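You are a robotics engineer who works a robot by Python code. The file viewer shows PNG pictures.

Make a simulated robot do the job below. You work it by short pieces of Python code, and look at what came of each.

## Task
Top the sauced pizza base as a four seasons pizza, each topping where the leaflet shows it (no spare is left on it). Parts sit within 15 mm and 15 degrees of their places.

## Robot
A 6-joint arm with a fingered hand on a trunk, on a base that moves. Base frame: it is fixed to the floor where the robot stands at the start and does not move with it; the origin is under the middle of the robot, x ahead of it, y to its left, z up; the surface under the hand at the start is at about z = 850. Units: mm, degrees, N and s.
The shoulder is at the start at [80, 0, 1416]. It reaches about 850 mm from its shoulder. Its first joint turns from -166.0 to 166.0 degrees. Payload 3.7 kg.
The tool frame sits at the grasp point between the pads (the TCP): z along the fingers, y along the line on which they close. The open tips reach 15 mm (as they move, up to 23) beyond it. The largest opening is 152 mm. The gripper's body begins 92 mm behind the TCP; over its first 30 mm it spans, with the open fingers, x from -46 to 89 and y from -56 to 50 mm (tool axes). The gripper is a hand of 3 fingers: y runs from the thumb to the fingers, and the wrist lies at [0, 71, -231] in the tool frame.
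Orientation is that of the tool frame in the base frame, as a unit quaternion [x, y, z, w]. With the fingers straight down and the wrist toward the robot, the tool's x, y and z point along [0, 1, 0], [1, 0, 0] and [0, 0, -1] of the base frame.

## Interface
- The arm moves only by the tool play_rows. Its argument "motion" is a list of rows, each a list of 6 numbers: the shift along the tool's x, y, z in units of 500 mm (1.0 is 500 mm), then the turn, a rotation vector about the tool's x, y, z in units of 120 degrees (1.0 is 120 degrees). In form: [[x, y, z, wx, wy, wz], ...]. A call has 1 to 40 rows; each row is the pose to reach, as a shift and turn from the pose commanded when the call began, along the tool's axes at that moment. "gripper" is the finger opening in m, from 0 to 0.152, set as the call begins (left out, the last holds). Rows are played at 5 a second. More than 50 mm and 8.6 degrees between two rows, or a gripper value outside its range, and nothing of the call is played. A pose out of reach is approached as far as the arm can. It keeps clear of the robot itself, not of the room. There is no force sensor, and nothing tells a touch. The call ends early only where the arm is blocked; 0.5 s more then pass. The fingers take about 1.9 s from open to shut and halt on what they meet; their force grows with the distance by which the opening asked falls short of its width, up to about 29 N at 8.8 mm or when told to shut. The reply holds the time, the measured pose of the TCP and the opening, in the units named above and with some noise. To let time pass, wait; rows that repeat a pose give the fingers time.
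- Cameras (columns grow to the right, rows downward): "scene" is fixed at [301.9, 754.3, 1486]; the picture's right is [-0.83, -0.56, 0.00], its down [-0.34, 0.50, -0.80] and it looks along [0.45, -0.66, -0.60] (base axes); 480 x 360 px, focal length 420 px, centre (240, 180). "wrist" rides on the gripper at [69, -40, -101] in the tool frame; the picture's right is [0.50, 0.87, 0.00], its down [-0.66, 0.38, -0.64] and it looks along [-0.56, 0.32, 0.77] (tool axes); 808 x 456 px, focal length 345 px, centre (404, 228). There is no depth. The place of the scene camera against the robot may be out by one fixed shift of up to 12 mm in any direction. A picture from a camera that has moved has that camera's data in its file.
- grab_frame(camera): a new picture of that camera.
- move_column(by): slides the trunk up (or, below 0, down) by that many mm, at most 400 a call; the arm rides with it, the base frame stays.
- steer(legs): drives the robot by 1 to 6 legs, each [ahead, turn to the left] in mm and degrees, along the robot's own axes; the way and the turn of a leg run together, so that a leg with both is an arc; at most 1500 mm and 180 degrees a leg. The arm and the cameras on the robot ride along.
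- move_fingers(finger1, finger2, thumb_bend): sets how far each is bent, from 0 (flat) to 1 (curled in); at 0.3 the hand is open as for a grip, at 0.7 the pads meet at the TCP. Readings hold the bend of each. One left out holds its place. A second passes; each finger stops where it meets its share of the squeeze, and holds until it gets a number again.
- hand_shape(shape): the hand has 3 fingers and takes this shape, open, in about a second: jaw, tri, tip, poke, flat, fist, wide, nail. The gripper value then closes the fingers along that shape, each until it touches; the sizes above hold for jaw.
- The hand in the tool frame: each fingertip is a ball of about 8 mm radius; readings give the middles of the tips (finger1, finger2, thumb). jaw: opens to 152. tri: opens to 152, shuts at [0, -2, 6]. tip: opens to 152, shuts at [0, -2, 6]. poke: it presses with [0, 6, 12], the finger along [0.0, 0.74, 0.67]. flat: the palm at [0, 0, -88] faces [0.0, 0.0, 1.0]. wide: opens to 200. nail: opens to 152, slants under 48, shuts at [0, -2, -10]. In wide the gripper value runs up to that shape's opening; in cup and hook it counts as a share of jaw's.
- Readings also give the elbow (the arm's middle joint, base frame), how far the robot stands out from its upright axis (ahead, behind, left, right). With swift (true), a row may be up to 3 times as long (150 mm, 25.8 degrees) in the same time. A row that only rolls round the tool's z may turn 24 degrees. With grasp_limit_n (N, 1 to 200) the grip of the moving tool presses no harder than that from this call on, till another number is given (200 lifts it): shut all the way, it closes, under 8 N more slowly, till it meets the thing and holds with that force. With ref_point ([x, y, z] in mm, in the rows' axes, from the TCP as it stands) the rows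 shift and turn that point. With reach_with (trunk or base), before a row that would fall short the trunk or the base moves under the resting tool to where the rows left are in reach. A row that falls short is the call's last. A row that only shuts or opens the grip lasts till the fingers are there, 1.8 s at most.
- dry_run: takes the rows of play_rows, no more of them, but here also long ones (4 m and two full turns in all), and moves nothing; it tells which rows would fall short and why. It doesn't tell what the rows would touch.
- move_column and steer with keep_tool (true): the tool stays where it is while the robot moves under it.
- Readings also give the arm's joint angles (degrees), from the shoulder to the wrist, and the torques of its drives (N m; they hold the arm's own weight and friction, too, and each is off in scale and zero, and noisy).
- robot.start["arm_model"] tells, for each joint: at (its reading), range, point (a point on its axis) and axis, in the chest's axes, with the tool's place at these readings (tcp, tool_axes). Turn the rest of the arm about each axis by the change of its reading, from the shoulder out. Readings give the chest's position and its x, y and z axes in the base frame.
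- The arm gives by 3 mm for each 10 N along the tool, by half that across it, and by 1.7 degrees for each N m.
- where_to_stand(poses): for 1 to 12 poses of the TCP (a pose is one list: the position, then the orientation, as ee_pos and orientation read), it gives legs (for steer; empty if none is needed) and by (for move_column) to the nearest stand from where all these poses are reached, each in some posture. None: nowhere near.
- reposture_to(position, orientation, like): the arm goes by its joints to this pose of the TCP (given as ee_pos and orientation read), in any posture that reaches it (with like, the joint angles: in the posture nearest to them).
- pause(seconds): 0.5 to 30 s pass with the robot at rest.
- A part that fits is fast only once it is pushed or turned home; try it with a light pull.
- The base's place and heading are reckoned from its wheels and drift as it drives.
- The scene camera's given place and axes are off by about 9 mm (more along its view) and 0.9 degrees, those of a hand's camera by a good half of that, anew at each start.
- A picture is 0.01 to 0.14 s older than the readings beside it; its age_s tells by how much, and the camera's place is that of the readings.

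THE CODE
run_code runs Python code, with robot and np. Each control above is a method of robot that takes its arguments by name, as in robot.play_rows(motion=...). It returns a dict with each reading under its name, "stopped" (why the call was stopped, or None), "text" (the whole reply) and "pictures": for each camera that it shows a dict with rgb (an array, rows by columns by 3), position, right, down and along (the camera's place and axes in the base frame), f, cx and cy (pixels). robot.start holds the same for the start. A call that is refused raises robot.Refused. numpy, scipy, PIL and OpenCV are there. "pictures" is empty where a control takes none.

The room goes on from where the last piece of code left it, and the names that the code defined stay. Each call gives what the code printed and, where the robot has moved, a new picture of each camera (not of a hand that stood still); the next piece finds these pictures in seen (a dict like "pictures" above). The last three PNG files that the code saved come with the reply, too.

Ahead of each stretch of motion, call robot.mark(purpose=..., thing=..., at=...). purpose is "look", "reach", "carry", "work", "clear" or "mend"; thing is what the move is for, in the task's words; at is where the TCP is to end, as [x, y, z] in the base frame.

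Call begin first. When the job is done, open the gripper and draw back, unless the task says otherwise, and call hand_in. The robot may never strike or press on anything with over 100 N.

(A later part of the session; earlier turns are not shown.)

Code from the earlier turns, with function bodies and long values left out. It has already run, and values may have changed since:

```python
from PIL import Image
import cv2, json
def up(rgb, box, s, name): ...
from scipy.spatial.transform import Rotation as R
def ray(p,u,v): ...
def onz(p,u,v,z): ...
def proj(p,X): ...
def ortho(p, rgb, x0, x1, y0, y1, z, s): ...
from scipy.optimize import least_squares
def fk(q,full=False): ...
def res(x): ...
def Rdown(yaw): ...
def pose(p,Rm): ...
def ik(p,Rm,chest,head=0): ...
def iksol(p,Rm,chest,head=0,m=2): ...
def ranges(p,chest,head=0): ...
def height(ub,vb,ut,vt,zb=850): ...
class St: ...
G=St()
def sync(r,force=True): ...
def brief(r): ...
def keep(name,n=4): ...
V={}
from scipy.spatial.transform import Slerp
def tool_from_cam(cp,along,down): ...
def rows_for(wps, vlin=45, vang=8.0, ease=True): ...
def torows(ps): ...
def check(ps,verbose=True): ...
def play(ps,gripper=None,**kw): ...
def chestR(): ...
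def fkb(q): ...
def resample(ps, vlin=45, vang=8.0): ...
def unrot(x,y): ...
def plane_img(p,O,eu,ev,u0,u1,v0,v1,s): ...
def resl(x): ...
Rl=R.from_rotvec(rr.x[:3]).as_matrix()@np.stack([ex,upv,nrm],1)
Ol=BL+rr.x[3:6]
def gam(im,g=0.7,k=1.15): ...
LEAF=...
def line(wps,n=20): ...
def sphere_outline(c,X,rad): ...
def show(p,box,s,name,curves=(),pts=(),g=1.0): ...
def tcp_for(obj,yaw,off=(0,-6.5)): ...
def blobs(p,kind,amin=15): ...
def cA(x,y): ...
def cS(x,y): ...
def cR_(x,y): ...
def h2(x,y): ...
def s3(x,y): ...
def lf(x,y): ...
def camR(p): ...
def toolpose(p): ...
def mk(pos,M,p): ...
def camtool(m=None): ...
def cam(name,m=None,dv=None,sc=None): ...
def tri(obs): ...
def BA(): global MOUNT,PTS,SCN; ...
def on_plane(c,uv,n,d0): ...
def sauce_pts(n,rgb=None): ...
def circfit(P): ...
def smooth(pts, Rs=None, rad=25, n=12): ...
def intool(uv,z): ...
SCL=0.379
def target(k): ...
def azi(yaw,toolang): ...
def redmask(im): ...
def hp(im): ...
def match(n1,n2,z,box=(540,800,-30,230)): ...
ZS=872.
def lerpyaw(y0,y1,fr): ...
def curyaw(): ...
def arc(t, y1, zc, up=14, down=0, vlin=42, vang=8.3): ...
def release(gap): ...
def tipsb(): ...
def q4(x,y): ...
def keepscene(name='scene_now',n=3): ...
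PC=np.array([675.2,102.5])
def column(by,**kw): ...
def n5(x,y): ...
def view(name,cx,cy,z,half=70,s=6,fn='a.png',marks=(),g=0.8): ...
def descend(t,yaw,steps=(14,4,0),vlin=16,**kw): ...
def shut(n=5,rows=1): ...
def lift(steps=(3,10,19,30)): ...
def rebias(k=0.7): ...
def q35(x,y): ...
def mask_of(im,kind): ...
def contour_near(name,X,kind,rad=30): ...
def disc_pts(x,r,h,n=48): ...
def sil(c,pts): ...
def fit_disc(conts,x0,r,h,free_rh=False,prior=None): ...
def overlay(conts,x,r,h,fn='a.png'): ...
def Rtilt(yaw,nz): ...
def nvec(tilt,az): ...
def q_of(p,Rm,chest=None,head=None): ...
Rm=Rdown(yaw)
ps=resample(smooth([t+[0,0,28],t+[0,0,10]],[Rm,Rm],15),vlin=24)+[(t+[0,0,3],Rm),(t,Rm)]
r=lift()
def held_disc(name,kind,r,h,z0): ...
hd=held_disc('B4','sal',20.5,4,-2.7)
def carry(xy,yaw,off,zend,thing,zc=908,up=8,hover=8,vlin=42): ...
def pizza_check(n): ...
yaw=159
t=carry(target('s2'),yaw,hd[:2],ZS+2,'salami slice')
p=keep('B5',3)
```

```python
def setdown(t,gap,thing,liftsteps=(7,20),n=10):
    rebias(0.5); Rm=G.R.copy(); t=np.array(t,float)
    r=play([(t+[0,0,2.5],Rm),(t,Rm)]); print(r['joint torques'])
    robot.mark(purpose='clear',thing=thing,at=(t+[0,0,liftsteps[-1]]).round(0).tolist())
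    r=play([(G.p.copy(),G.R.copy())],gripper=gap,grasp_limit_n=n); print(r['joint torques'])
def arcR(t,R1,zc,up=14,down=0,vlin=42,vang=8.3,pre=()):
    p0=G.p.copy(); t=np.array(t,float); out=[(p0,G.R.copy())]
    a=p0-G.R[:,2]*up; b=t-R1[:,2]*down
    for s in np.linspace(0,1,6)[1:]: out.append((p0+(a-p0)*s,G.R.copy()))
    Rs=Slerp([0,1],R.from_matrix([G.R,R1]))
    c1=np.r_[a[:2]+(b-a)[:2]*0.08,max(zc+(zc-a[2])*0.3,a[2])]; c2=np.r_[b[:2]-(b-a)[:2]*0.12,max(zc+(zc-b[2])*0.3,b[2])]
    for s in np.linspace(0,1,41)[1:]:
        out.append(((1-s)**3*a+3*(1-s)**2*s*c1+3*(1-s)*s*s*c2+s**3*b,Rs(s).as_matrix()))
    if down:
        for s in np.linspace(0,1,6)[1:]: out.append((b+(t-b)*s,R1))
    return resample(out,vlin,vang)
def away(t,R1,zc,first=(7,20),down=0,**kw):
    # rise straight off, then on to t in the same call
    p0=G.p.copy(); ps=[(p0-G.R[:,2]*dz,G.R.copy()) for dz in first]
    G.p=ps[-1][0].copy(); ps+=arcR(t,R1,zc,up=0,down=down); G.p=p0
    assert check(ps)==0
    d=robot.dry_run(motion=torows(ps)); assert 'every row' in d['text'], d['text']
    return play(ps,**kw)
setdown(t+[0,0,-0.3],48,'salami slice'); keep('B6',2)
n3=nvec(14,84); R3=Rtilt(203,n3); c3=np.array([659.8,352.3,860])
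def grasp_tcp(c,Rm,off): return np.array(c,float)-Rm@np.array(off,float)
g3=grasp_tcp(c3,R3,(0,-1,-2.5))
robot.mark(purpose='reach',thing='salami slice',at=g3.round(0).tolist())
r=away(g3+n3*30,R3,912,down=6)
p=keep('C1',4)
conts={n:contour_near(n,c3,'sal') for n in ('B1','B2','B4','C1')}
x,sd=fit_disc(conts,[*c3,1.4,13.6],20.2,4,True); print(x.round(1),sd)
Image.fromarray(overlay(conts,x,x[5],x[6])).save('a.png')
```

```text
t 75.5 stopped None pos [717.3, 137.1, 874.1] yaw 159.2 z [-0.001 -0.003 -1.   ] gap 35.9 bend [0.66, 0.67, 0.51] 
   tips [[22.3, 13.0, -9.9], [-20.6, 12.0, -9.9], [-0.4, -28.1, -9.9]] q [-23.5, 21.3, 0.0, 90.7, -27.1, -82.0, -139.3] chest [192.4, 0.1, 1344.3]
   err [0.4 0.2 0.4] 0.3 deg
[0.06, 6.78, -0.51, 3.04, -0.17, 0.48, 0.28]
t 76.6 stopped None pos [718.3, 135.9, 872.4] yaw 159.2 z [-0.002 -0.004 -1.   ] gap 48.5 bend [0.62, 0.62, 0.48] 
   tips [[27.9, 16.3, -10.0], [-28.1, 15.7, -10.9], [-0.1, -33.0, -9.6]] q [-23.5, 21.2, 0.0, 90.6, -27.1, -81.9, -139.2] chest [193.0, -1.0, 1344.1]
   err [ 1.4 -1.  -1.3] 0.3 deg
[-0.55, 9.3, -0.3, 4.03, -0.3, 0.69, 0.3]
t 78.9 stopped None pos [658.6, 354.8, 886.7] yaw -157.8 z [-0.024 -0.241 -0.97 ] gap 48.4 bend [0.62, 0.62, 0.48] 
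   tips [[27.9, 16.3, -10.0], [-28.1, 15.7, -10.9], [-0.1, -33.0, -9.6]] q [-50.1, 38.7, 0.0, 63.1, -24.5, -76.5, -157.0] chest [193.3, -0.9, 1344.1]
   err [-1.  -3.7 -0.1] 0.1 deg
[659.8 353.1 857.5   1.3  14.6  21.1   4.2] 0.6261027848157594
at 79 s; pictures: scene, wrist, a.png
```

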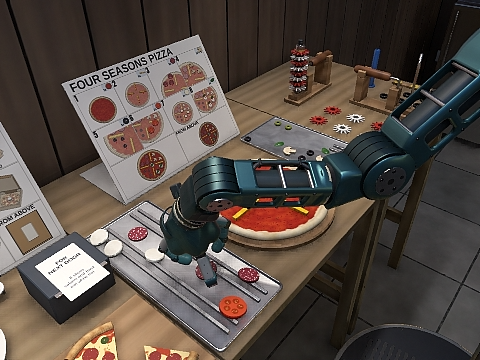

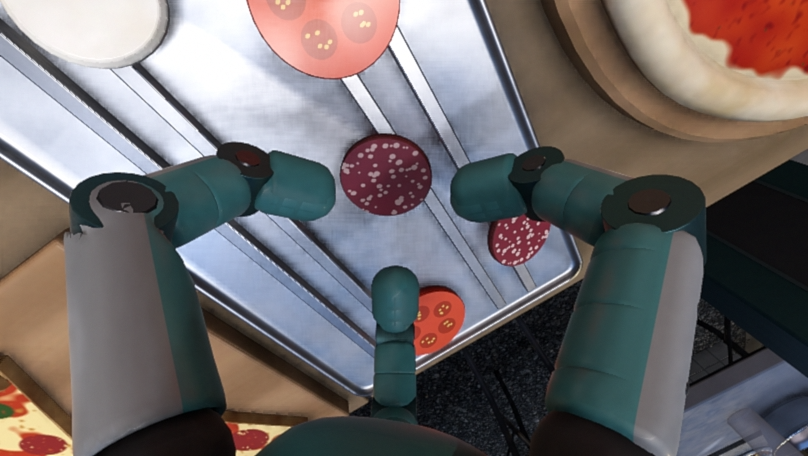

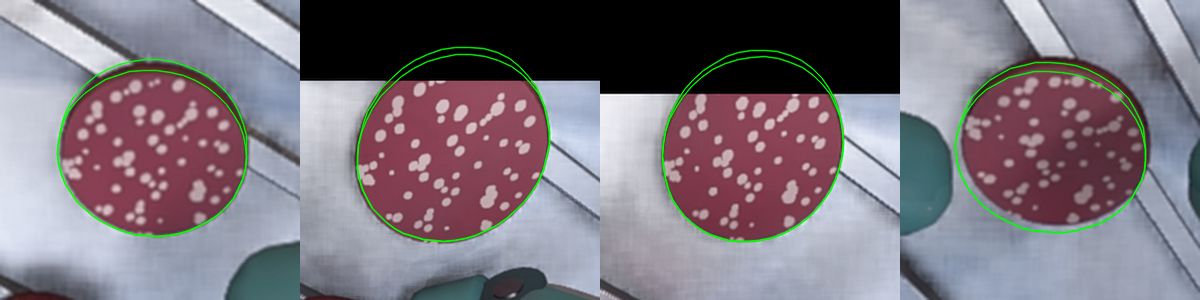

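```python
def fit_one(n,kind,x0,r,h,sz=0.5,st=1.0):
    conts={n:contour_near(n,x0[:3],kind)}
    return fit_disc(conts,x0,r,h,False,prior=lambda x: np.array([(x[2]-x0[2])/sz,(x[3]-x0[3])/st,(x[4]-x0[4])/st])*0.5)[0]
x=fit_one('C1','sal',[659.8,352.3,859.3,1.4,14],20.7,4); print(x.round(1))
g3=grasp_tcp([x[0],x[1],859.5],R3,(0,-1,-2.2)); print(g3)
rebias(0.6)
r=play([(g3+n3*dz,R3) for dz in (16,6,1.5,0)],gripper=49); print(r['joint torques']); print(tipsb().round(1))
p=keep('C2',3); print(held_disc('C2','sal',20.7,4,-2.2).round(1))
```

```text
[660.1 351.3 857.2   0.3  14.5]
[659.07747217 350.38112053 857.48263546]
t 80.1 stopped None pos [659.1, 351.2, 857.4] yaw -157.9 z [-0.023 -0.24  -0.971] gap 49.1 bend [0.61, 0.61, 0.48] 
   tips [[27.7, 16.0, -9.3], [-28.1, 15.7, -10.9], [0.5, -33.0, -8.8]] q [-49.6, 38.0, 0.0, 58.0, -25.1, -70.8, -154.7] chest [193.0, -1.1, 1344.2]
   err [ 0.   0.8 -0.1] 0.2 deg
[-0.97, 11.81, -0.24, 4.3, -0.23, 0.55, 0.21]
[[655.4 322.6 874.1]
 [633.9 373.1 863.8]
 [689.9 365.2 862.3]]
[ 0.  -0.9 -1.2  0.   0.4]
at 80 s; pictures: scene, wrist
```

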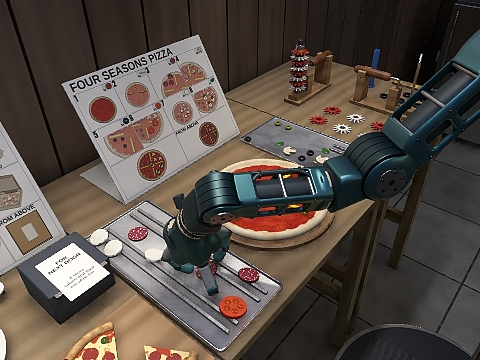

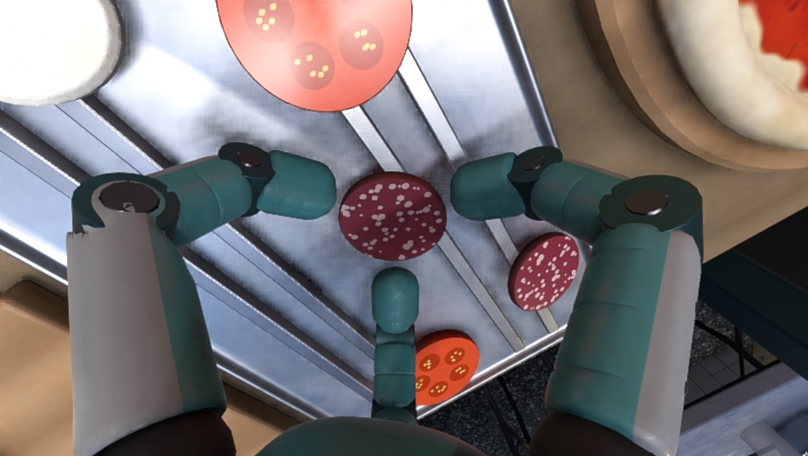

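```python
def liftax(steps=(3,10,19,30)):
    t=G.p.copy(); return play([(t-G.R[:,2]*dz,G.R.copy()) for dz in steps])
r=shut(5)
robot.mark(purpose='carry',thing='salami slice',at=[*target('s3').round(0).tolist(),875])
r=liftax(); p=keep('C3',3); hd=held_disc('C3','sal',20.7,4,-1); print(hd.round(1))
```

```text
t 80.8 stopped None pos [658.2, 352.1, 857.2] yaw -157.9 z [-0.023 -0.24  -0.971] gap 36.5 bend [0.65, 0.65, 0.53] 
   tips [[24.0, 14.0, -8.6], [-22.9, 13.9, -8.9], [-0.1, -27.4, -8.9]] q [-49.6, 38.0, 0.0, 58.0, -25.0, -70.8, -154.7] chest [192.9, -1.1, 1344.2]
   err [-0.9  1.7 -0.3] 0.2 deg
t 82.0 stopped None pos [659.8, 359.3, 888.4] yaw -157.9 z [-0.023 -0.24  -0.971] gap 36.9 bend [0.66, 0.66, 0.52] 
   tips [[22.8, 12.9, -10.1], [-22.3, 13.4, -9.2], [-0.4, -27.0, -10.6]] q [-50.0, 39.5, 0.0, 61.6, -24.5, -75.6, -156.6] chest [193.0, -0.8, 1344.1]
   err [-0.   1.7  1.8] 0.2 deg
[-1.3  0.5  2.8 -1.1 -0.1]
at 82 s; pictures: scene, wrist
```

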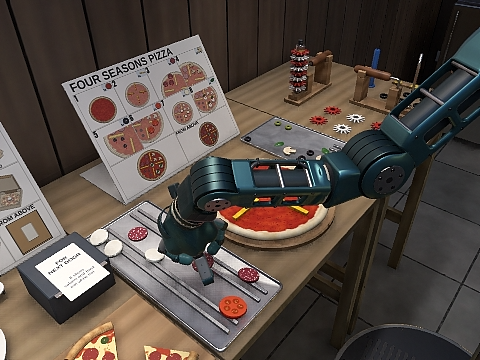

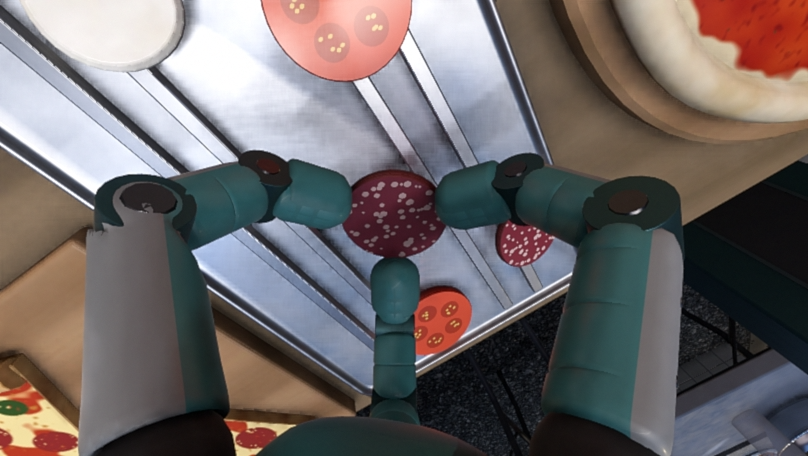

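```python
def inward(k,d):
    v=target(k)-PC; return target(k)-d*v/np.linalg.norm(v)
rebias(0.5)
t=carry(inward('s3',1.5),177,(0,-0.7),ZS+3.7,'salami slice',up=4)
p=keep('C4',3); pizza_check('C4'); print(p['tp'][0]+p['tp'][1]@[0,-0.7,0],target('s3'))
```

```text
t 83.3 stopped None pos [718.0, 190.7, 884.2] yaw 177.1 z [ 0.001  0.001 -1.   ] gap 35.8 bend [0.66, 0.66, 0.52] 
   tips [[22.8, 12.9, -10.1], [-22.3, 13.4, -9.2], [-0.4, -27.0, -10.6]] q [-27.7, 23.2, 0.0, 89.8, -19.5, -77.8, -151.4] chest [194.0, -1.3, 1344.3]
   err [-0.2  5.2  0.5] 0.1 deg
pizza (array([674.1, 103.9, 122.7]), np.float64(1.4)) 341
[718.04270419 191.41059757 884.45071126] [719.56759857 186.75469911]
at 83 s; pictures: scene, wrist
```

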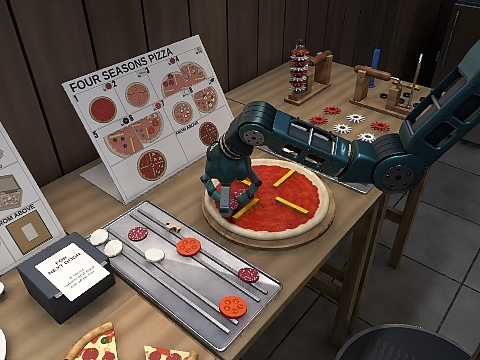

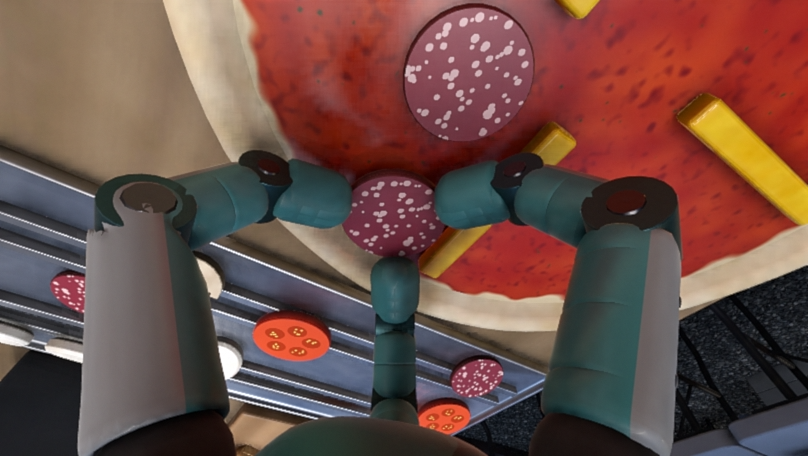

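```python
def resample(ps,vlin=45,vang=8.0,ease=True):
    d=[0]
    for (a,A),(b,B) in zip(ps[:-1],ps[1:]):
        d.append(d[-1]+max(np.linalg.norm(b-a)/vlin,np.degrees(R.from_matrix(A.T@B).magnitude())/vang,1e-6))
    d=np.array(d); L=d[-1]
    if ease and L>2.2:
        n=int(np.ceil(L-0.7-0.5-0.15)); w=np.r_[0.7,np.ones(n),0.5,0.15]
    else: w=np.ones(max(1,int(np.ceil(L-1e-3))))
    s=np.minimum(np.cumsum(w)/w.sum()*L,L)
    P=np.array([a for a,_ in ps]); sl=Slerp(d,R.from_matrix([A for _,A in ps]))
    return [(np.array([np.interp(x,d,P[:,k]) for k in range(3)]),sl(x).as_matrix()) for x in s]
def setdown(t,gap,thing,n=10,k=0.5):
    rebias(k); Rm=G.R.copy(); t=np.array(t,float)
    r=play([(t+[0,0,2.5],Rm),(t,Rm)]); print(r['joint torques'])
    robot.mark(purpose='clear',thing=thing,at=(t+[0,0,20]).round(0).tolist())
    r=play([(G.p.copy(),G.R.copy())],gripper=gap,grasp_limit_n=n); print(r['joint torques'])
setdown(t,45,'salami slice',k=0.4); keep('C5',2); pizza_check('C5')
n4=nvec(13.5,264); R4=Rtilt(144,n4); c4=np.array([584.8,317.0,859.3])
g4=grasp_tcp(c4,R4,(0,-1,-2.2))
robot.mark(purpose='reach',thing='salami slice',at=g4.round(0).tolist())
r=away(g4+n4*30,R4,912,down=6)
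p=keep('D1',4)
x=fit_one('D1','sal',[*c4,-1.4,-13.5],20.7,4); print(x.round(1))
Image.fromarray(overlay({'D1':0},x,20.7,4)).save('a.png')
```

```text
t 84.0 stopped None pos [717.9, 187.5, 876.2] yaw 177.2 z [-0.    -0.006 -1.   ] gap 35.8 bend [0.66, 0.66, 0.52] 
   tips [[22.8, 12.9, -10.1], [-22.3, 13.4, -9.2], [-0.4, -27.0, -10.6]] q [-27.3, 22.7, 0.0, 88.7, -19.4, -76.2, -151.5] chest [193.7, -0.1, 1344.5]
   err [-0.3  2.   0.5] 0.4 deg
[-0.09, 9.56, -0.25, 4.47, -0.19, 0.77, 0.15]
t 85.0 stopped None pos [717.9, 187.6, 876.5] yaw 177.2 z [ 0.001 -0.004 -1.   ] gap 46.6 bend [0.63, 0.63, 0.49] 
   tips [[25.9, 15.1, -9.5], [-25.9, 15.4, -9.9], [0.2, -29.7, -10.3]] q [-27.3, 22.7, 0.0, 88.8, -19.5, -76.2, -151.4] chest [193.7, -0.2, 1344.5]
   err [-0.3  2.1  0.8] 0.4 deg
[-0.61, 9.69, -0.33, 4.37, -0.27, 0.66, 0.27]
pizza (array([673.9, 103.1, 122.9]), np.float64(1.5)) 333
t 87.3 stopped None pos [584.1, 310.3, 885.6] yaw 144.8 z [ 0.027  0.23  -0.973] gap 47.0 bend [0.63, 0.63, 0.49] 
   tips [[26.6, 14.7, -9.5], [-25.9, 15.4, -9.9], [-0.3, -31.3, -9.8]] q [-50.7, 17.9, 0.0, 99.4, -33.5, -101.6, -100.8] chest [193.5, 0.1, 1344.5]
   err [ 0.8 -0.8 -0.8] 0.2 deg
[585.3 317.1 861.6  -1.4  -9.4]
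at 87 s; pictures: scene, wrist, a.png
```

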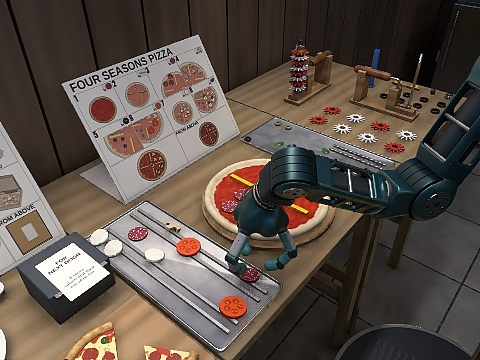

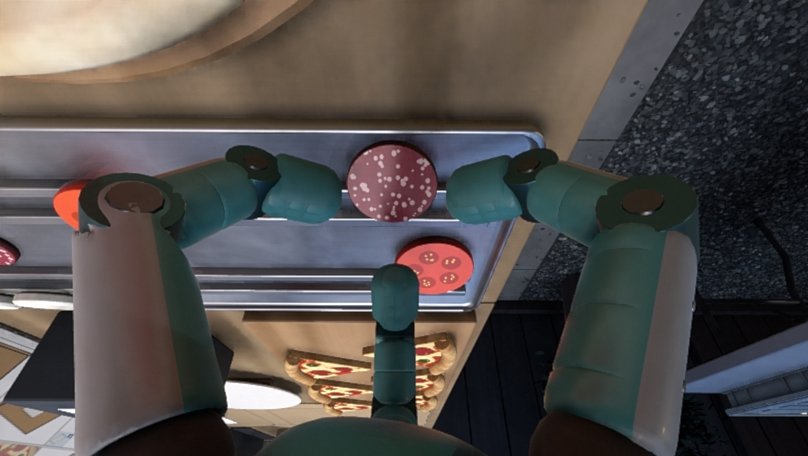

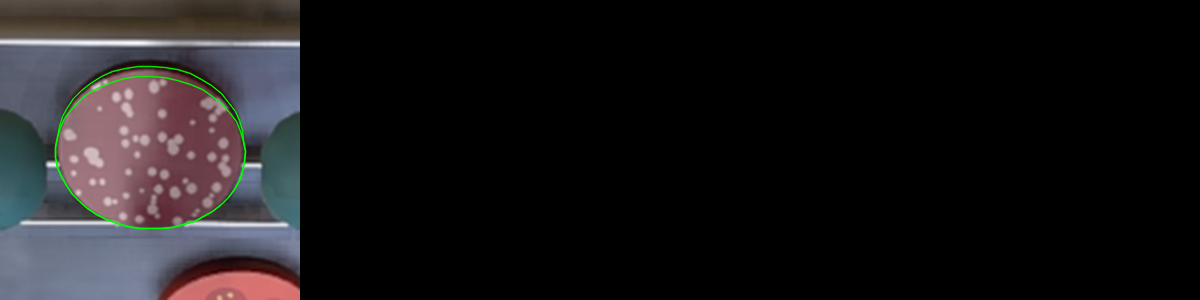

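```python
g4=grasp_tcp([585.2,317.3,860.2],R4,(0,-1,-2.2)); print(g4)
rebias(0.6)
r=play([(g4+n4*dz,R4) for dz in (16,6,1.5,0)]); print(r['joint torques']); print(tipsb().round(1))
p=keep('D2',3); hd=held_disc('D2','sal',20.7,4,-2.2); print(hd.round(1))
if np.hypot(hd[0],hd[1]+1)<2.5 and hd[2]<0.5:
    r=shut(5)
    robot.mark(purpose='carry',thing='salami slice',at=[*target('s1').round(0).tolist(),876])
    r=liftax(); p=keep('D3',3); hd=held_disc('D3','sal',20.7,4,-1); print(hd.round(1))
```

```text
[584.44322265 318.38481225 858.17750886]
t 88.3 stopped None pos [585.3, 319.9, 858.6] yaw 144.8 z [ 0.026  0.232 -0.972] gap 47.0 bend [0.63, 0.63, 0.49] 
   tips [[26.6, 14.7, -9.5], [-25.9, 15.4, -9.9], [-0.3, -30.0, -10.7]] q [-51.3, 17.8, 0.0, 93.1, -33.1, -96.5, -96.8] chest [193.7, -0.1, 1344.6]
   err [0.9 1.5 0.4] 0.2 deg
[-0.75, 8.21, -0.24, 4.47, -0.47, 0.42, 0.3]
[[557.6 305.2 864.1]
 [587.6 346.8 875.3]
 [609.6 300.5 865.6]]
[-0.  -0.4 -2.4 -3.6 -2.6]
t 89.2 stopped None pos [585.0, 319.6, 858.7] yaw 144.8 z [ 0.025  0.23  -0.973] gap 38.0 bend [0.66, 0.66, 0.51] 
   tips [[21.6, 12.7, -10.3], [-23.0, 13.1, -9.5], [0.3, -28.0, -10.8]] q [-51.3, 17.8, 0.0, 93.2, -33.1, -96.6, -96.9] chest [193.6, -0.1, 1344.5]
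   err [0.6 1.2 0.5] 0.2 deg
t 90.5 stopped None pos [583.7, 311.2, 887.2] yaw 144.8 z [ 0.025  0.23  -0.973] gap 35.9 bend [0.66, 0.66, 0.51] 
   tips [[22.2, 13.4, -9.3], [-23.4, 12.8, -10.4], [-0.2, -27.1, -9.4]] q [-50.6, 18.1, 0.0, 99.1, -33.5, -101.5, -100.9] chest [193.7, -0.2, 1344.5]
   err [-0.  -0.2 -0.1] 0.2 deg
[ 19.7  -6.2 -34.   17.7  22.1]
at 91 s; pictures: scene, wrist
```

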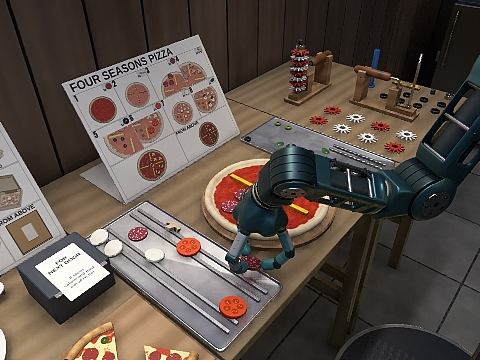

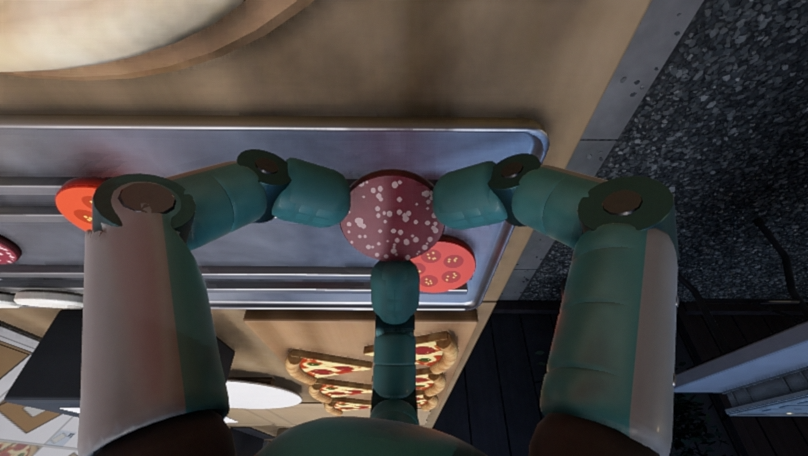

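```python
rebias(0.5)
t=carry(inward('s1',1.5),142,(0,-0.7),ZS+3.2,'salami slice',up=8,zc=912)
p=keep('D4',3); pizza_check('D4'); print(p['tp'][0]+p['tp'][1]@[0,-0.7,0],target('s1'))
if np.linalg.norm(G.mp-G.p)<3.5:
    setdown(t,45,'salami slice'); keep('D5',2); pizza_check('D5')
```

```text
t 92.8 stopped None pos [767.3, 126.6, 883.8] yaw 141.8 z [ 0.003 -0.001 -1.   ] gap 36.0 bend [0.66, 0.66, 0.52] 
   tips [[22.2, 13.4, -9.3], [-23.4, 12.8, -10.4], [-0.2, -27.1, -9.4]] q [-21.7, 31.8, 0.0, 74.9, -34.0, -84.7, -123.9] chest [193.6, -0.2, 1344.5]
   err [ 2.  -1.6  0.6] 0.2 deg
pizza (array([816.3, 479.1, 343.6]), np.float64(38.5)) 578
[767.46411441 126.67433179 884.46926264] [767.3326813  128.18892145]
t 93.7 stopped None pos [763.0, 128.6, 875.7] yaw 142.0 z [ 0.003 -0.001 -1.   ] gap 36.1 bend [0.66, 0.66, 0.51] 
   tips [[22.2, 13.4, -9.3], [-23.4, 12.8, -10.4], [-0.2, -27.1, -9.4]] q [-21.9, 31.2, 0.0, 74.2, -34.2, -83.7, -123.0] chest [193.2, -0.3, 1344.6]
   err [-2.3  0.4  0.5] 0.2 deg
[-1.08, 10.12, -0.66, 4.11, -0.32, 0.49, 0.32]
t 94.8 stopped None pos [763.0, 128.7, 875.3] yaw 142.0 z [ 0.  0. -1.] gap 46.0 bend [0.64, 0.63, 0.48] 
   tips [[24.6, 15.0, -10.2], [-26.3, 14.7, -10.1], [-0.6, -31.2, -10.7]] q [-21.9, 31.2, 0.0, 74.2, -34.1, -83.7, -123.0] chest [193.4, -0.2, 1344.5]
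   err [-2.3  0.5  0.1] 0.0 deg
[-0.43, 10.23, -0.01, 3.17, -0.35, 0.33, 0.19]
pizza (array([805.7, 489. , 345.5]), np.float64(40.5)) 512
at 95 s; pictures: scene, wrist
```

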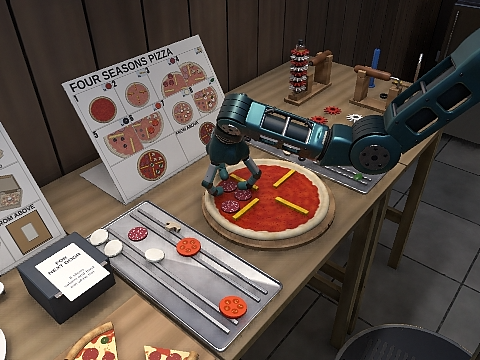

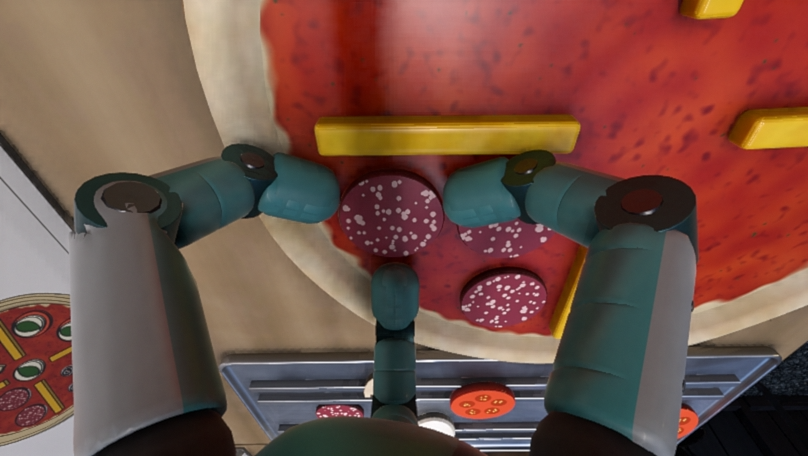

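```python
ims=[view('A1',728,-113,859,half=32,s=8,fn=None),view('B',728,-113,859,half=32,s=8,fn=None),view('S',728,-113,859,half=32,s=8,fn=None)]
ims2=[view('A1',635,-115,866,half=32,s=8,fn=None),view('A',635,-115,866,half=32,s=8,fn=None),view('V',635,-115,866,half=32,s=8,fn=None)]
ims3=[view('B5',792,297,862,half=32,s=8,fn=None),view('A1',792,297,862,half=32,s=8,fn=None),view('scene',792,297,862,half=32,s=8,fn=None)]
Image.fromarray(np.vstack([np.hstack(ims),np.hstack(ims2),np.hstack(ims3)])).save('a.png')
```

```text
at 95 s; pictures: a.png
```

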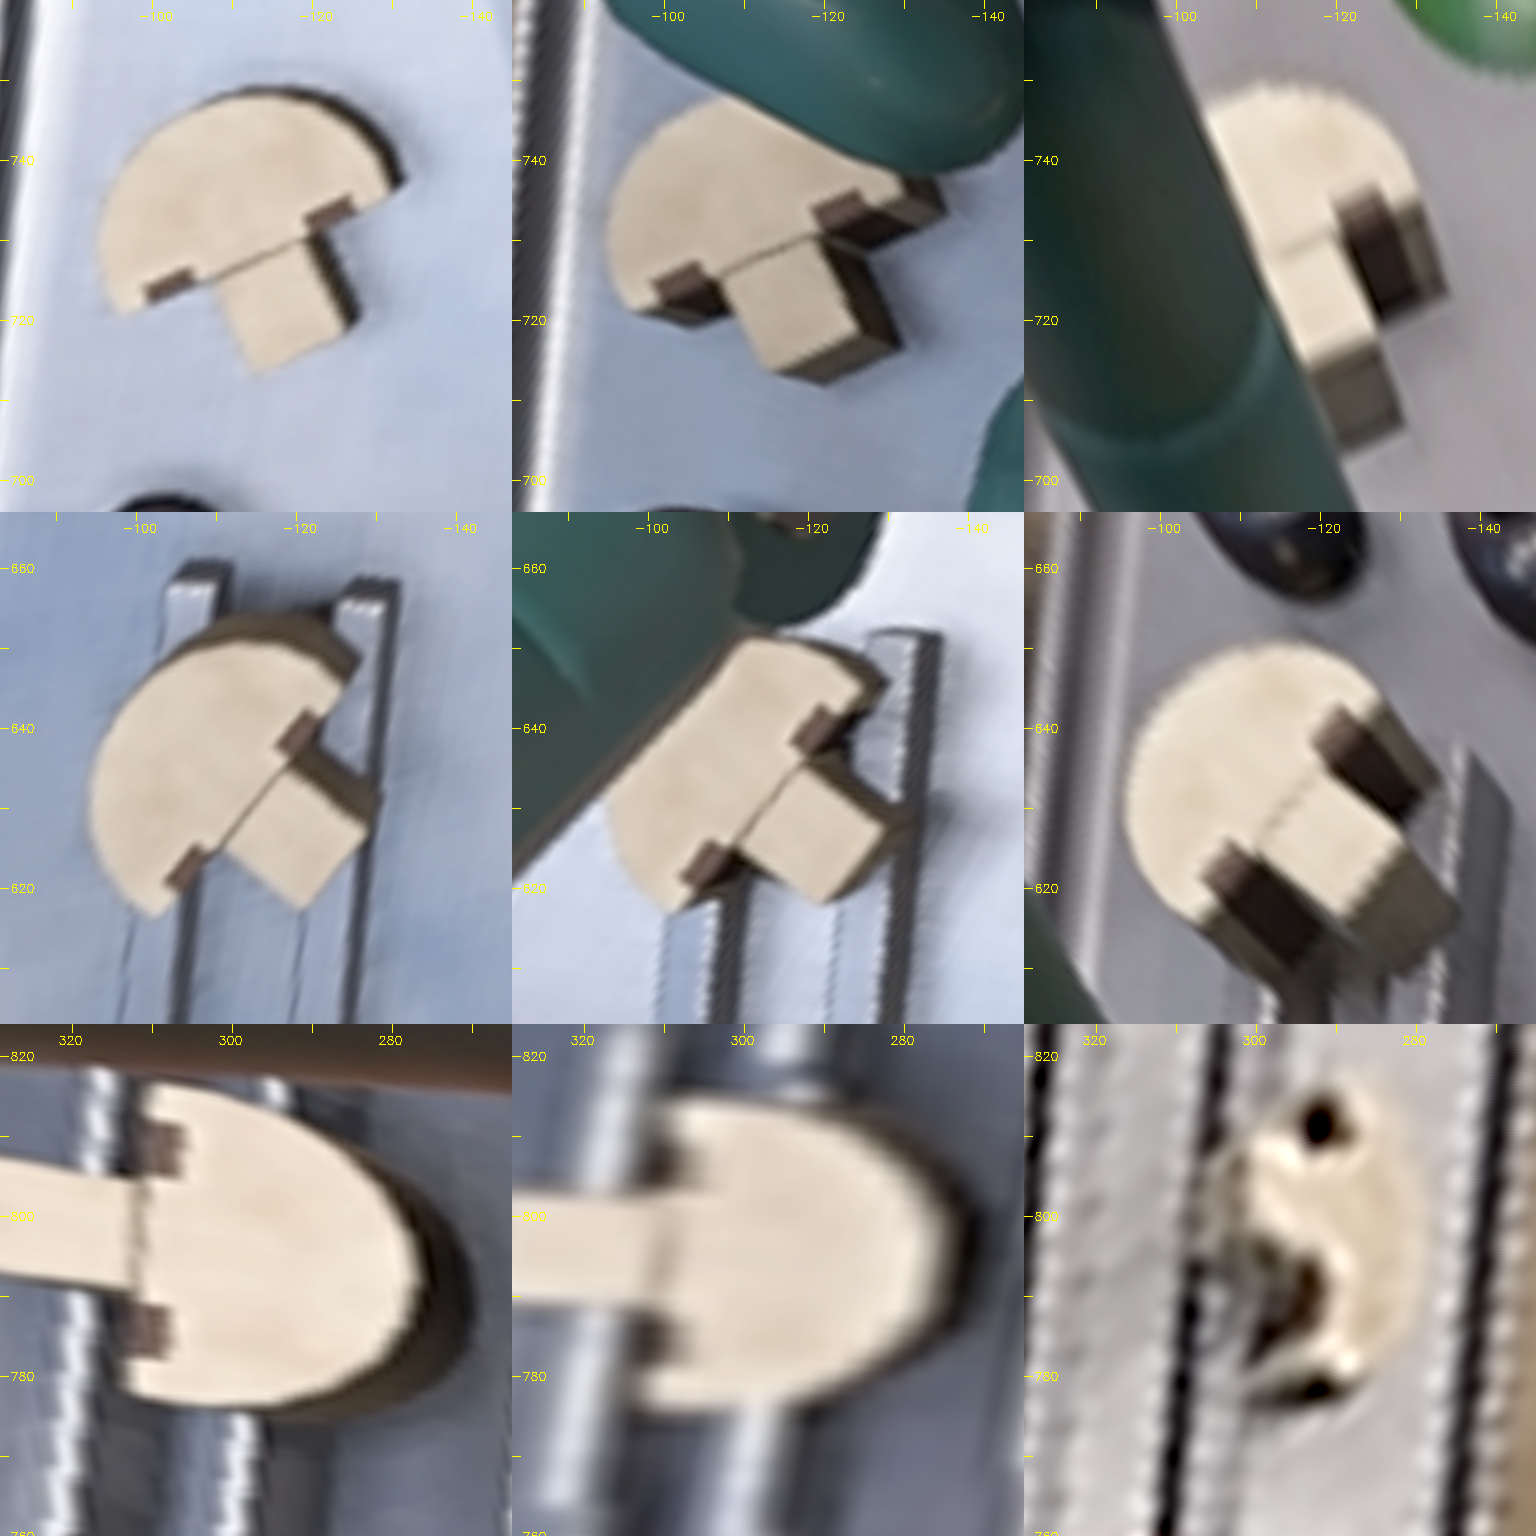

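```python
def mush_outline():
    t=np.linspace(-np.pi/2,np.pi/2,25)
    return np.array([(19.5*np.cos(a),18.5*np.sin(a)) for a in t]+[(0,6.5),(-12.5,6.5),(-12.5,-6.5),(0,-6.5),(0,-18.5)])
MO=mush_outline()
im=np.ascontiguousarray(gam(plane_img(V['leaf1'],Ol,Rl[:,0],Rl[:,1],265,360,2,97,11)))
LEAF.update(m1=(588,345),m2=(598,477),m3=(732,488))
for k in ('m1','m2','m3'):
    a=np.radians(45); P=MO@np.array([[np.cos(a),np.sin(a)],[-np.sin(a),np.cos(a)]])/SCL
    cv2.polylines(im,[(np.array(LEAF[k])+P*[1,-1]).round().astype(np.int32)],True,(0,255,255),1,cv2.LINE_AA)
Image.fromarray(im[250:900,420:860]).resize((880,1300),Image.LANCZOS).save('a.png')
def yawset(p,h,zs=(0,30),nz=(0,0,1),sh=(193.5,-0.5),head=-0.1,m=1.0):
    ok=[y for y in range(-60,260,3) if all(iksol(np.array(p)+[0,0,dz],Rtilt(y,nz),np.array([*sh,h]),head,m) is not None for dz in zs)]
    out=[]
    for y in ok:
        if out and y-out[-1][1]==3: out[-1][1]=y
        else: out.append([y,y])
    return out
for h in (1345,1380,1410,1440,1470):
    print(h)
    for k in ('m1','m2','m3'): print('  ',k,target(k).round(0),yawset([*target(k),874],h,(0,22)))
    print('   mA',yawset([732,-111,853],h,(0,40)),' mB',yawset([634,-111,860],h,(0,35)),' mL',yawset([795,292,859],h,(0,30),nvec(20,264)))
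```

```text
1345
   m1 [758.  60.] [[81, 177], [198, 258]]
   m2 [708.  61.] [[96, 177], [198, 258]]
   m3 [699.  11.] [[93, 171], [192, 258]]
   mA [[66, 156], [177, 258]]  mB [[81, 153], [174, 243]]  mL [[117, 195], [213, 258]]
1380
   m1 [758.  60.] [[-60, -45], [60, 177], [195, 258]]
   m2 [708.  61.] [[87, 180], [198, 258]]
   m3 [699.  11.] [[84, 171], [192, 258]]
   mA [[54, 156], [177, 258]]  mB [[72, 153], [171, 252]]  mL [[135, 195], [210, 246]]
1410
   m1 [758.  60.] [[-60, -57], [72, 180], [195, 258]]
   m2 [708.  61.] [[-60, -60], [75, 180], [198, 258]]
   m3 [699.  11.] [[75, 174], [189, 258]]
   mA [[48, 159], [174, 258]]  mB [[66, 153], [171, 258]]  mL [[153, 192], [207, 225]]
1440
   m1 [758.  60.] [[87, 180], [195, 258]]
   m2 [708.  61.] [[-60, -39], [57, 180], [195, 258]]
   m3 [699.  11.] [[-60, -57], [60, 174], [189, 258]]
   mA [[66, 159], [174, 258]]  mB [[54, 156], [171, 258]]  mL []
1470
   m1 [758.  60.] [[105, 180], [195, 258]]
   m2 [708.  61.] [[-60, -48], [63, 180], [195, 258]]
   m3 [699.  11.] [[-60, -36], [39, 174], [189, 258]]
   mA [[84, 159], [174, 249]]  mB [[42, 156], [171, 258]]  mL []
at 95 s; pictures: a.png
```

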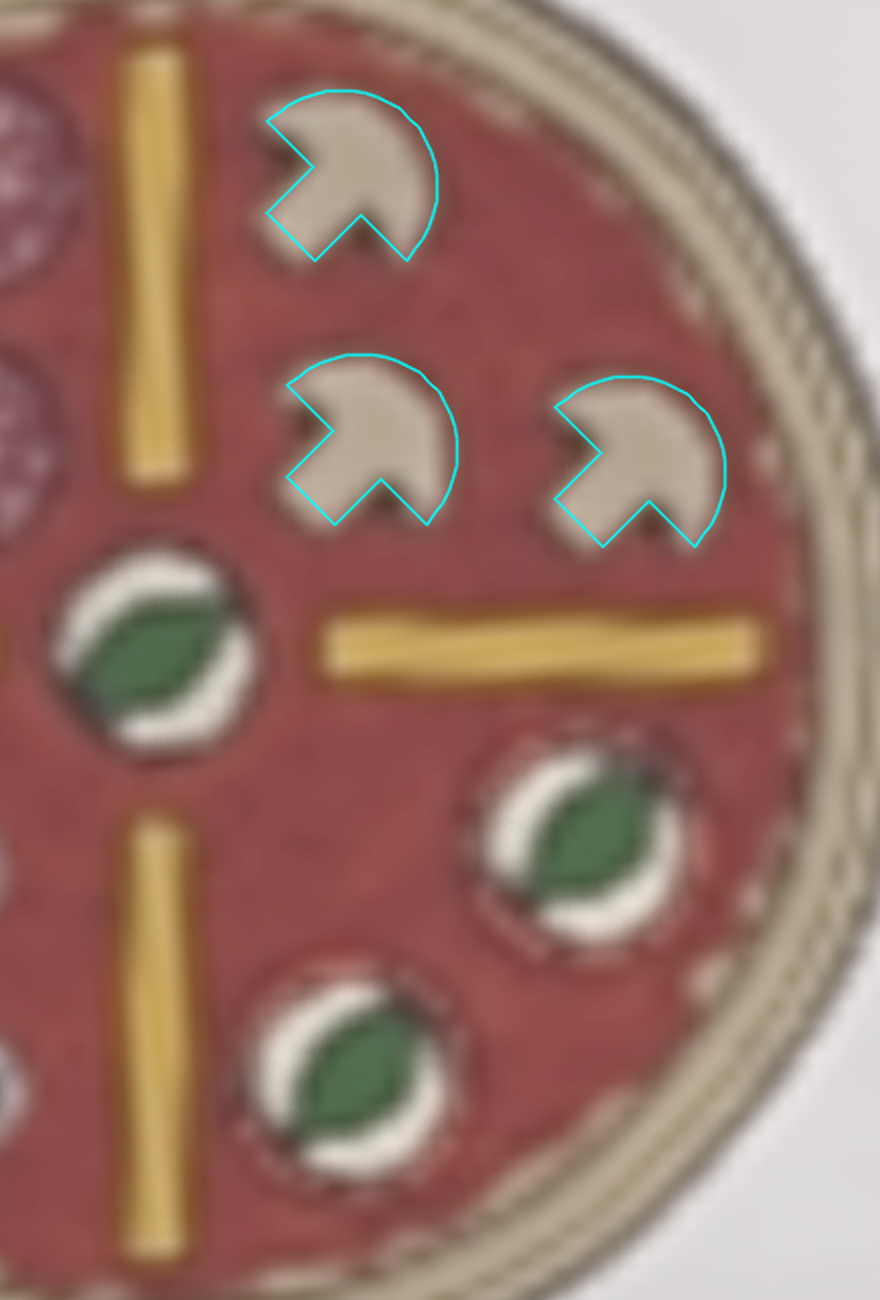

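```python
nL=nvec(20,264); RL=Rtilt(132,nL); cL=np.array([796,291,861.])
gL=grasp_tcp(cL,RL,(0,-1,0))
robot.mark(purpose='reach',thing='mushroom slice',at=gL.round(0).tolist())
r=away(gL+nL*35,RL,915,down=6)
p=keep('E1',4)
show(p,(290,90,500,270),5,'a.png',g=0.9)
show(V['B5'],(200,320,320,410),9,'b.png',g=0.9)
```

```text
t 97.1 stopped None pos [792.4, 282.6, 895.3] yaw 133.5 z [ 0.037  0.341 -0.939] gap 47.0 bend [0.63, 0.63, 0.49] 
   tips [[26.9, 14.8, -10.4], [-27.7, 14.9, -9.8], [-0.6, -31.2, -10.7]] q [-28.9, 44.7, 0.0, 53.2, -23.4, -79.3, -97.1] chest [193.7, -0.1, 1344.5]
   err [-1.7  2.8  1.2] 0.2 deg
at 97 s; pictures: scene, wrist, a.png, b.png
```

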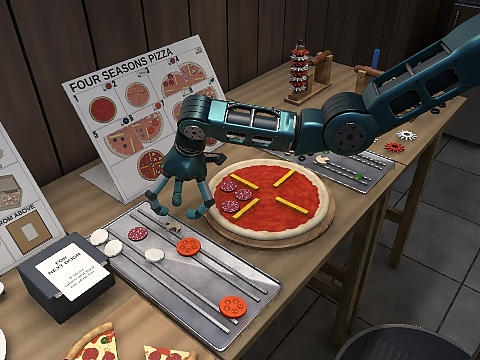

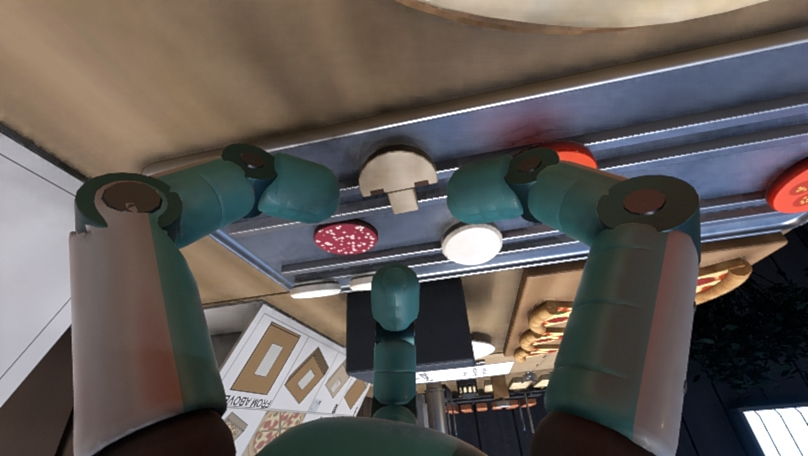

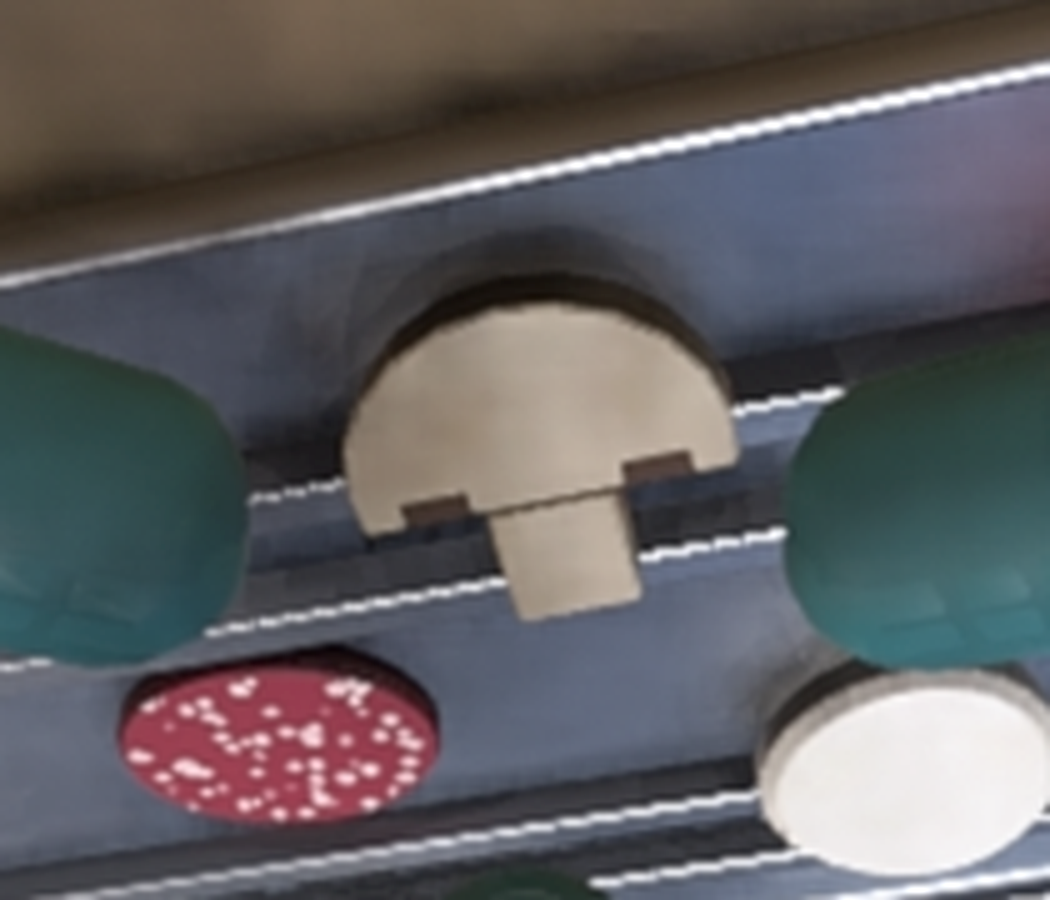

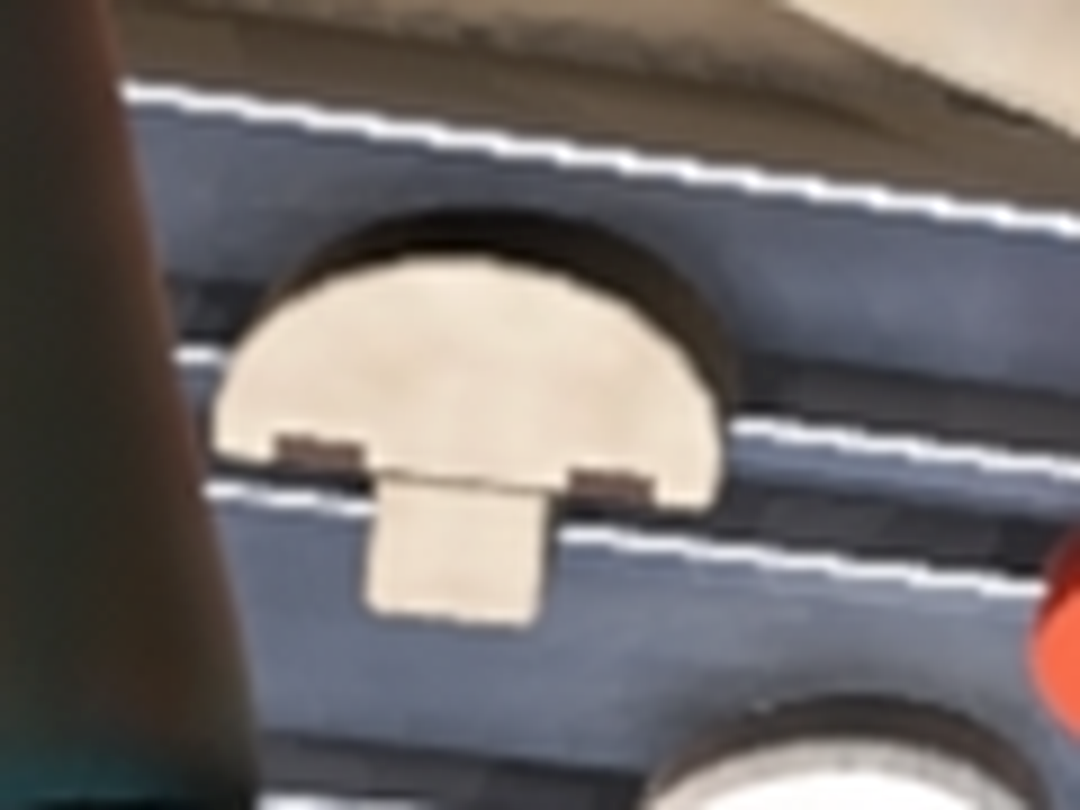

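```python
MK={'cl':(0,18.5),'cr':(0,-18.5),'sl':(-13.8,6.4),'sr':(-13.8,-6.4),'nl':(0,6.4),'nr':(0,-6.4)}   # l = left when looking along the cap direction
tt=np.linspace(-np.pi/2,np.pi/2,200); MCAP=np.stack([19.5*np.cos(tt),18.5*np.sin(tt)],1)
MO=np.vstack([MCAP[::8],[(0,18.5),(0,6.4),(-13.8,6.4),(-13.8,-6.4),(0,-6.4),(0,-18.5)]])
def mpose(x):
    nz=np.array([np.tan(np.radians(x[4])),np.tan(np.radians(x[5])),1]); nz/=np.linalg.norm(nz)
    a=np.array([np.cos(np.radians(x[3])),np.sin(np.radians(x[3])),0]); a-=nz*(a@nz); a/=np.linalg.norm(a)
    return np.array(x[:3]),a,np.cross(nz,a),nz
def m3d(x,P):
    o,a,b,nz=mpose(x); P=np.atleast_2d(P); return o+P[:,:1]*a+P[:,1:2]*b
def fit_mush(obs,x0,prior=None):
    def f(x):
        out=[]
        for n,o in obs.items():
            c=cam(n)
            for k,uv in o.items():
                if k=='cap':
                    C=proj(c,m3d(x,MCAP)); T=np.gradient(C,axis=0); T/=np.linalg.norm(T,axis=1)[:,None]
                    for q in uv:
                        i=np.argmin(np.linalg.norm(C-q,axis=1)); e=np.array(q)-C[i]; out.append([e[0]*T[i,1]-e[1]*T[i,0]])
                else: out.append(proj(c,m3d(x,MK[k])[0])-uv)
        if prior is not None: out.append(prior(x))
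        return np.concatenate(out)
    s=least_squares(f,x0); return s.x,np.std(s.fun)
e1=lambda x,y:(290+x/5,90+y/5); b5=lambda x,y:(200+x/9,320+y/9)
obs={'E1':{'cl':e1(368,539),'cr':e1(737,464),'sl':e1(524,622),'sr':e1(642,597),'nl':e1(488,513),'nr':e1(620,489),'cap':[e1(540,303),e1(420,340),e1(670,345)]},
     'B5':{'cl':b5(216,452),'cr':b5(713,508),'sl':b5(364,612),'sr':b5(535,628),'nl':b5(378,471),'nr':b5(549,490),'cap':[b5(470,256),b5(300,300),b5(640,315)]}}
x,sd=fit_mush(obs,[796,297,865,-96,0,-20]); print(x.round(1),sd)
x,sd=fit_mush({'E1':obs['E1']},x); print(x.round(1),sd)
o,a,b,nz=mpose(x); print('cap tip bottom',o+19.5*a-6.5*nz)
```

```text
[794.5 302.6 866.1 -94.7  -3.1 -26.1] 0.7907490958834815
[793.7 300.5 867.9 -94.5  -2.4 -23.9] 0.7569576687118609
cap tip bottom [792.60463025 285.41236816 854.05160754]
at 97 s; pictures: none, as the robot has not moved
```

```python
xm=np.array([793.9,301.2,867.3,-94.6,-2.7,-24.8]); o,a,b,nz=mpose(xm)
nL=nvec(16,264); RL=Rtilt(133,nL)
gc=o+3.5*a+np.array([-2.2,0,0]); gL=grasp_tcp(gc,RL,(0,-1,-4.6)); print(gL)
rebias(0.7)
robot.mark(purpose='reach',thing='mushroom slice',at=gL.round(0).tolist())
r=play([(gL+nL*dz,RL) for dz in (20,8,2,0)],gripper=42); print(r['joint torques']); print(tipsb().round(1))
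p=keep('E2',3)
show(p,(290,120,500,310),5,'a.png',[proj(cam('E2'),m3d(xm,MO))],g=0.9)
```

```text
[790.90790913 300.00164259 861.58508367]
t 98.3 stopped None pos [792.5, 298.9, 860.9] yaw 133.7 z [ 0.034  0.273 -0.962] gap 41.5 bend [0.64, 0.64, 0.5] 
   tips [[25.5, 14.7, -10.6], [-26.5, 14.6, -9.8], [-0.4, -28.2, -10.0]] q [-31.9, 51.2, 0.0, 32.6, -29.1, -69.3, -89.6] chest [193.8, -0.4, 1344.6]
   err [ 1.6 -1.1 -0.7] 0.5 deg
[-1.72, 12.3, -0.63, 3.51, -0.13, 0.36, 0.28]
[[763.5 289.9 868.4]
 [801.6 323.8 878.5]
 [811.6 276.4 865.6]]
at 98 s; pictures: scene, wrist, a.png
```

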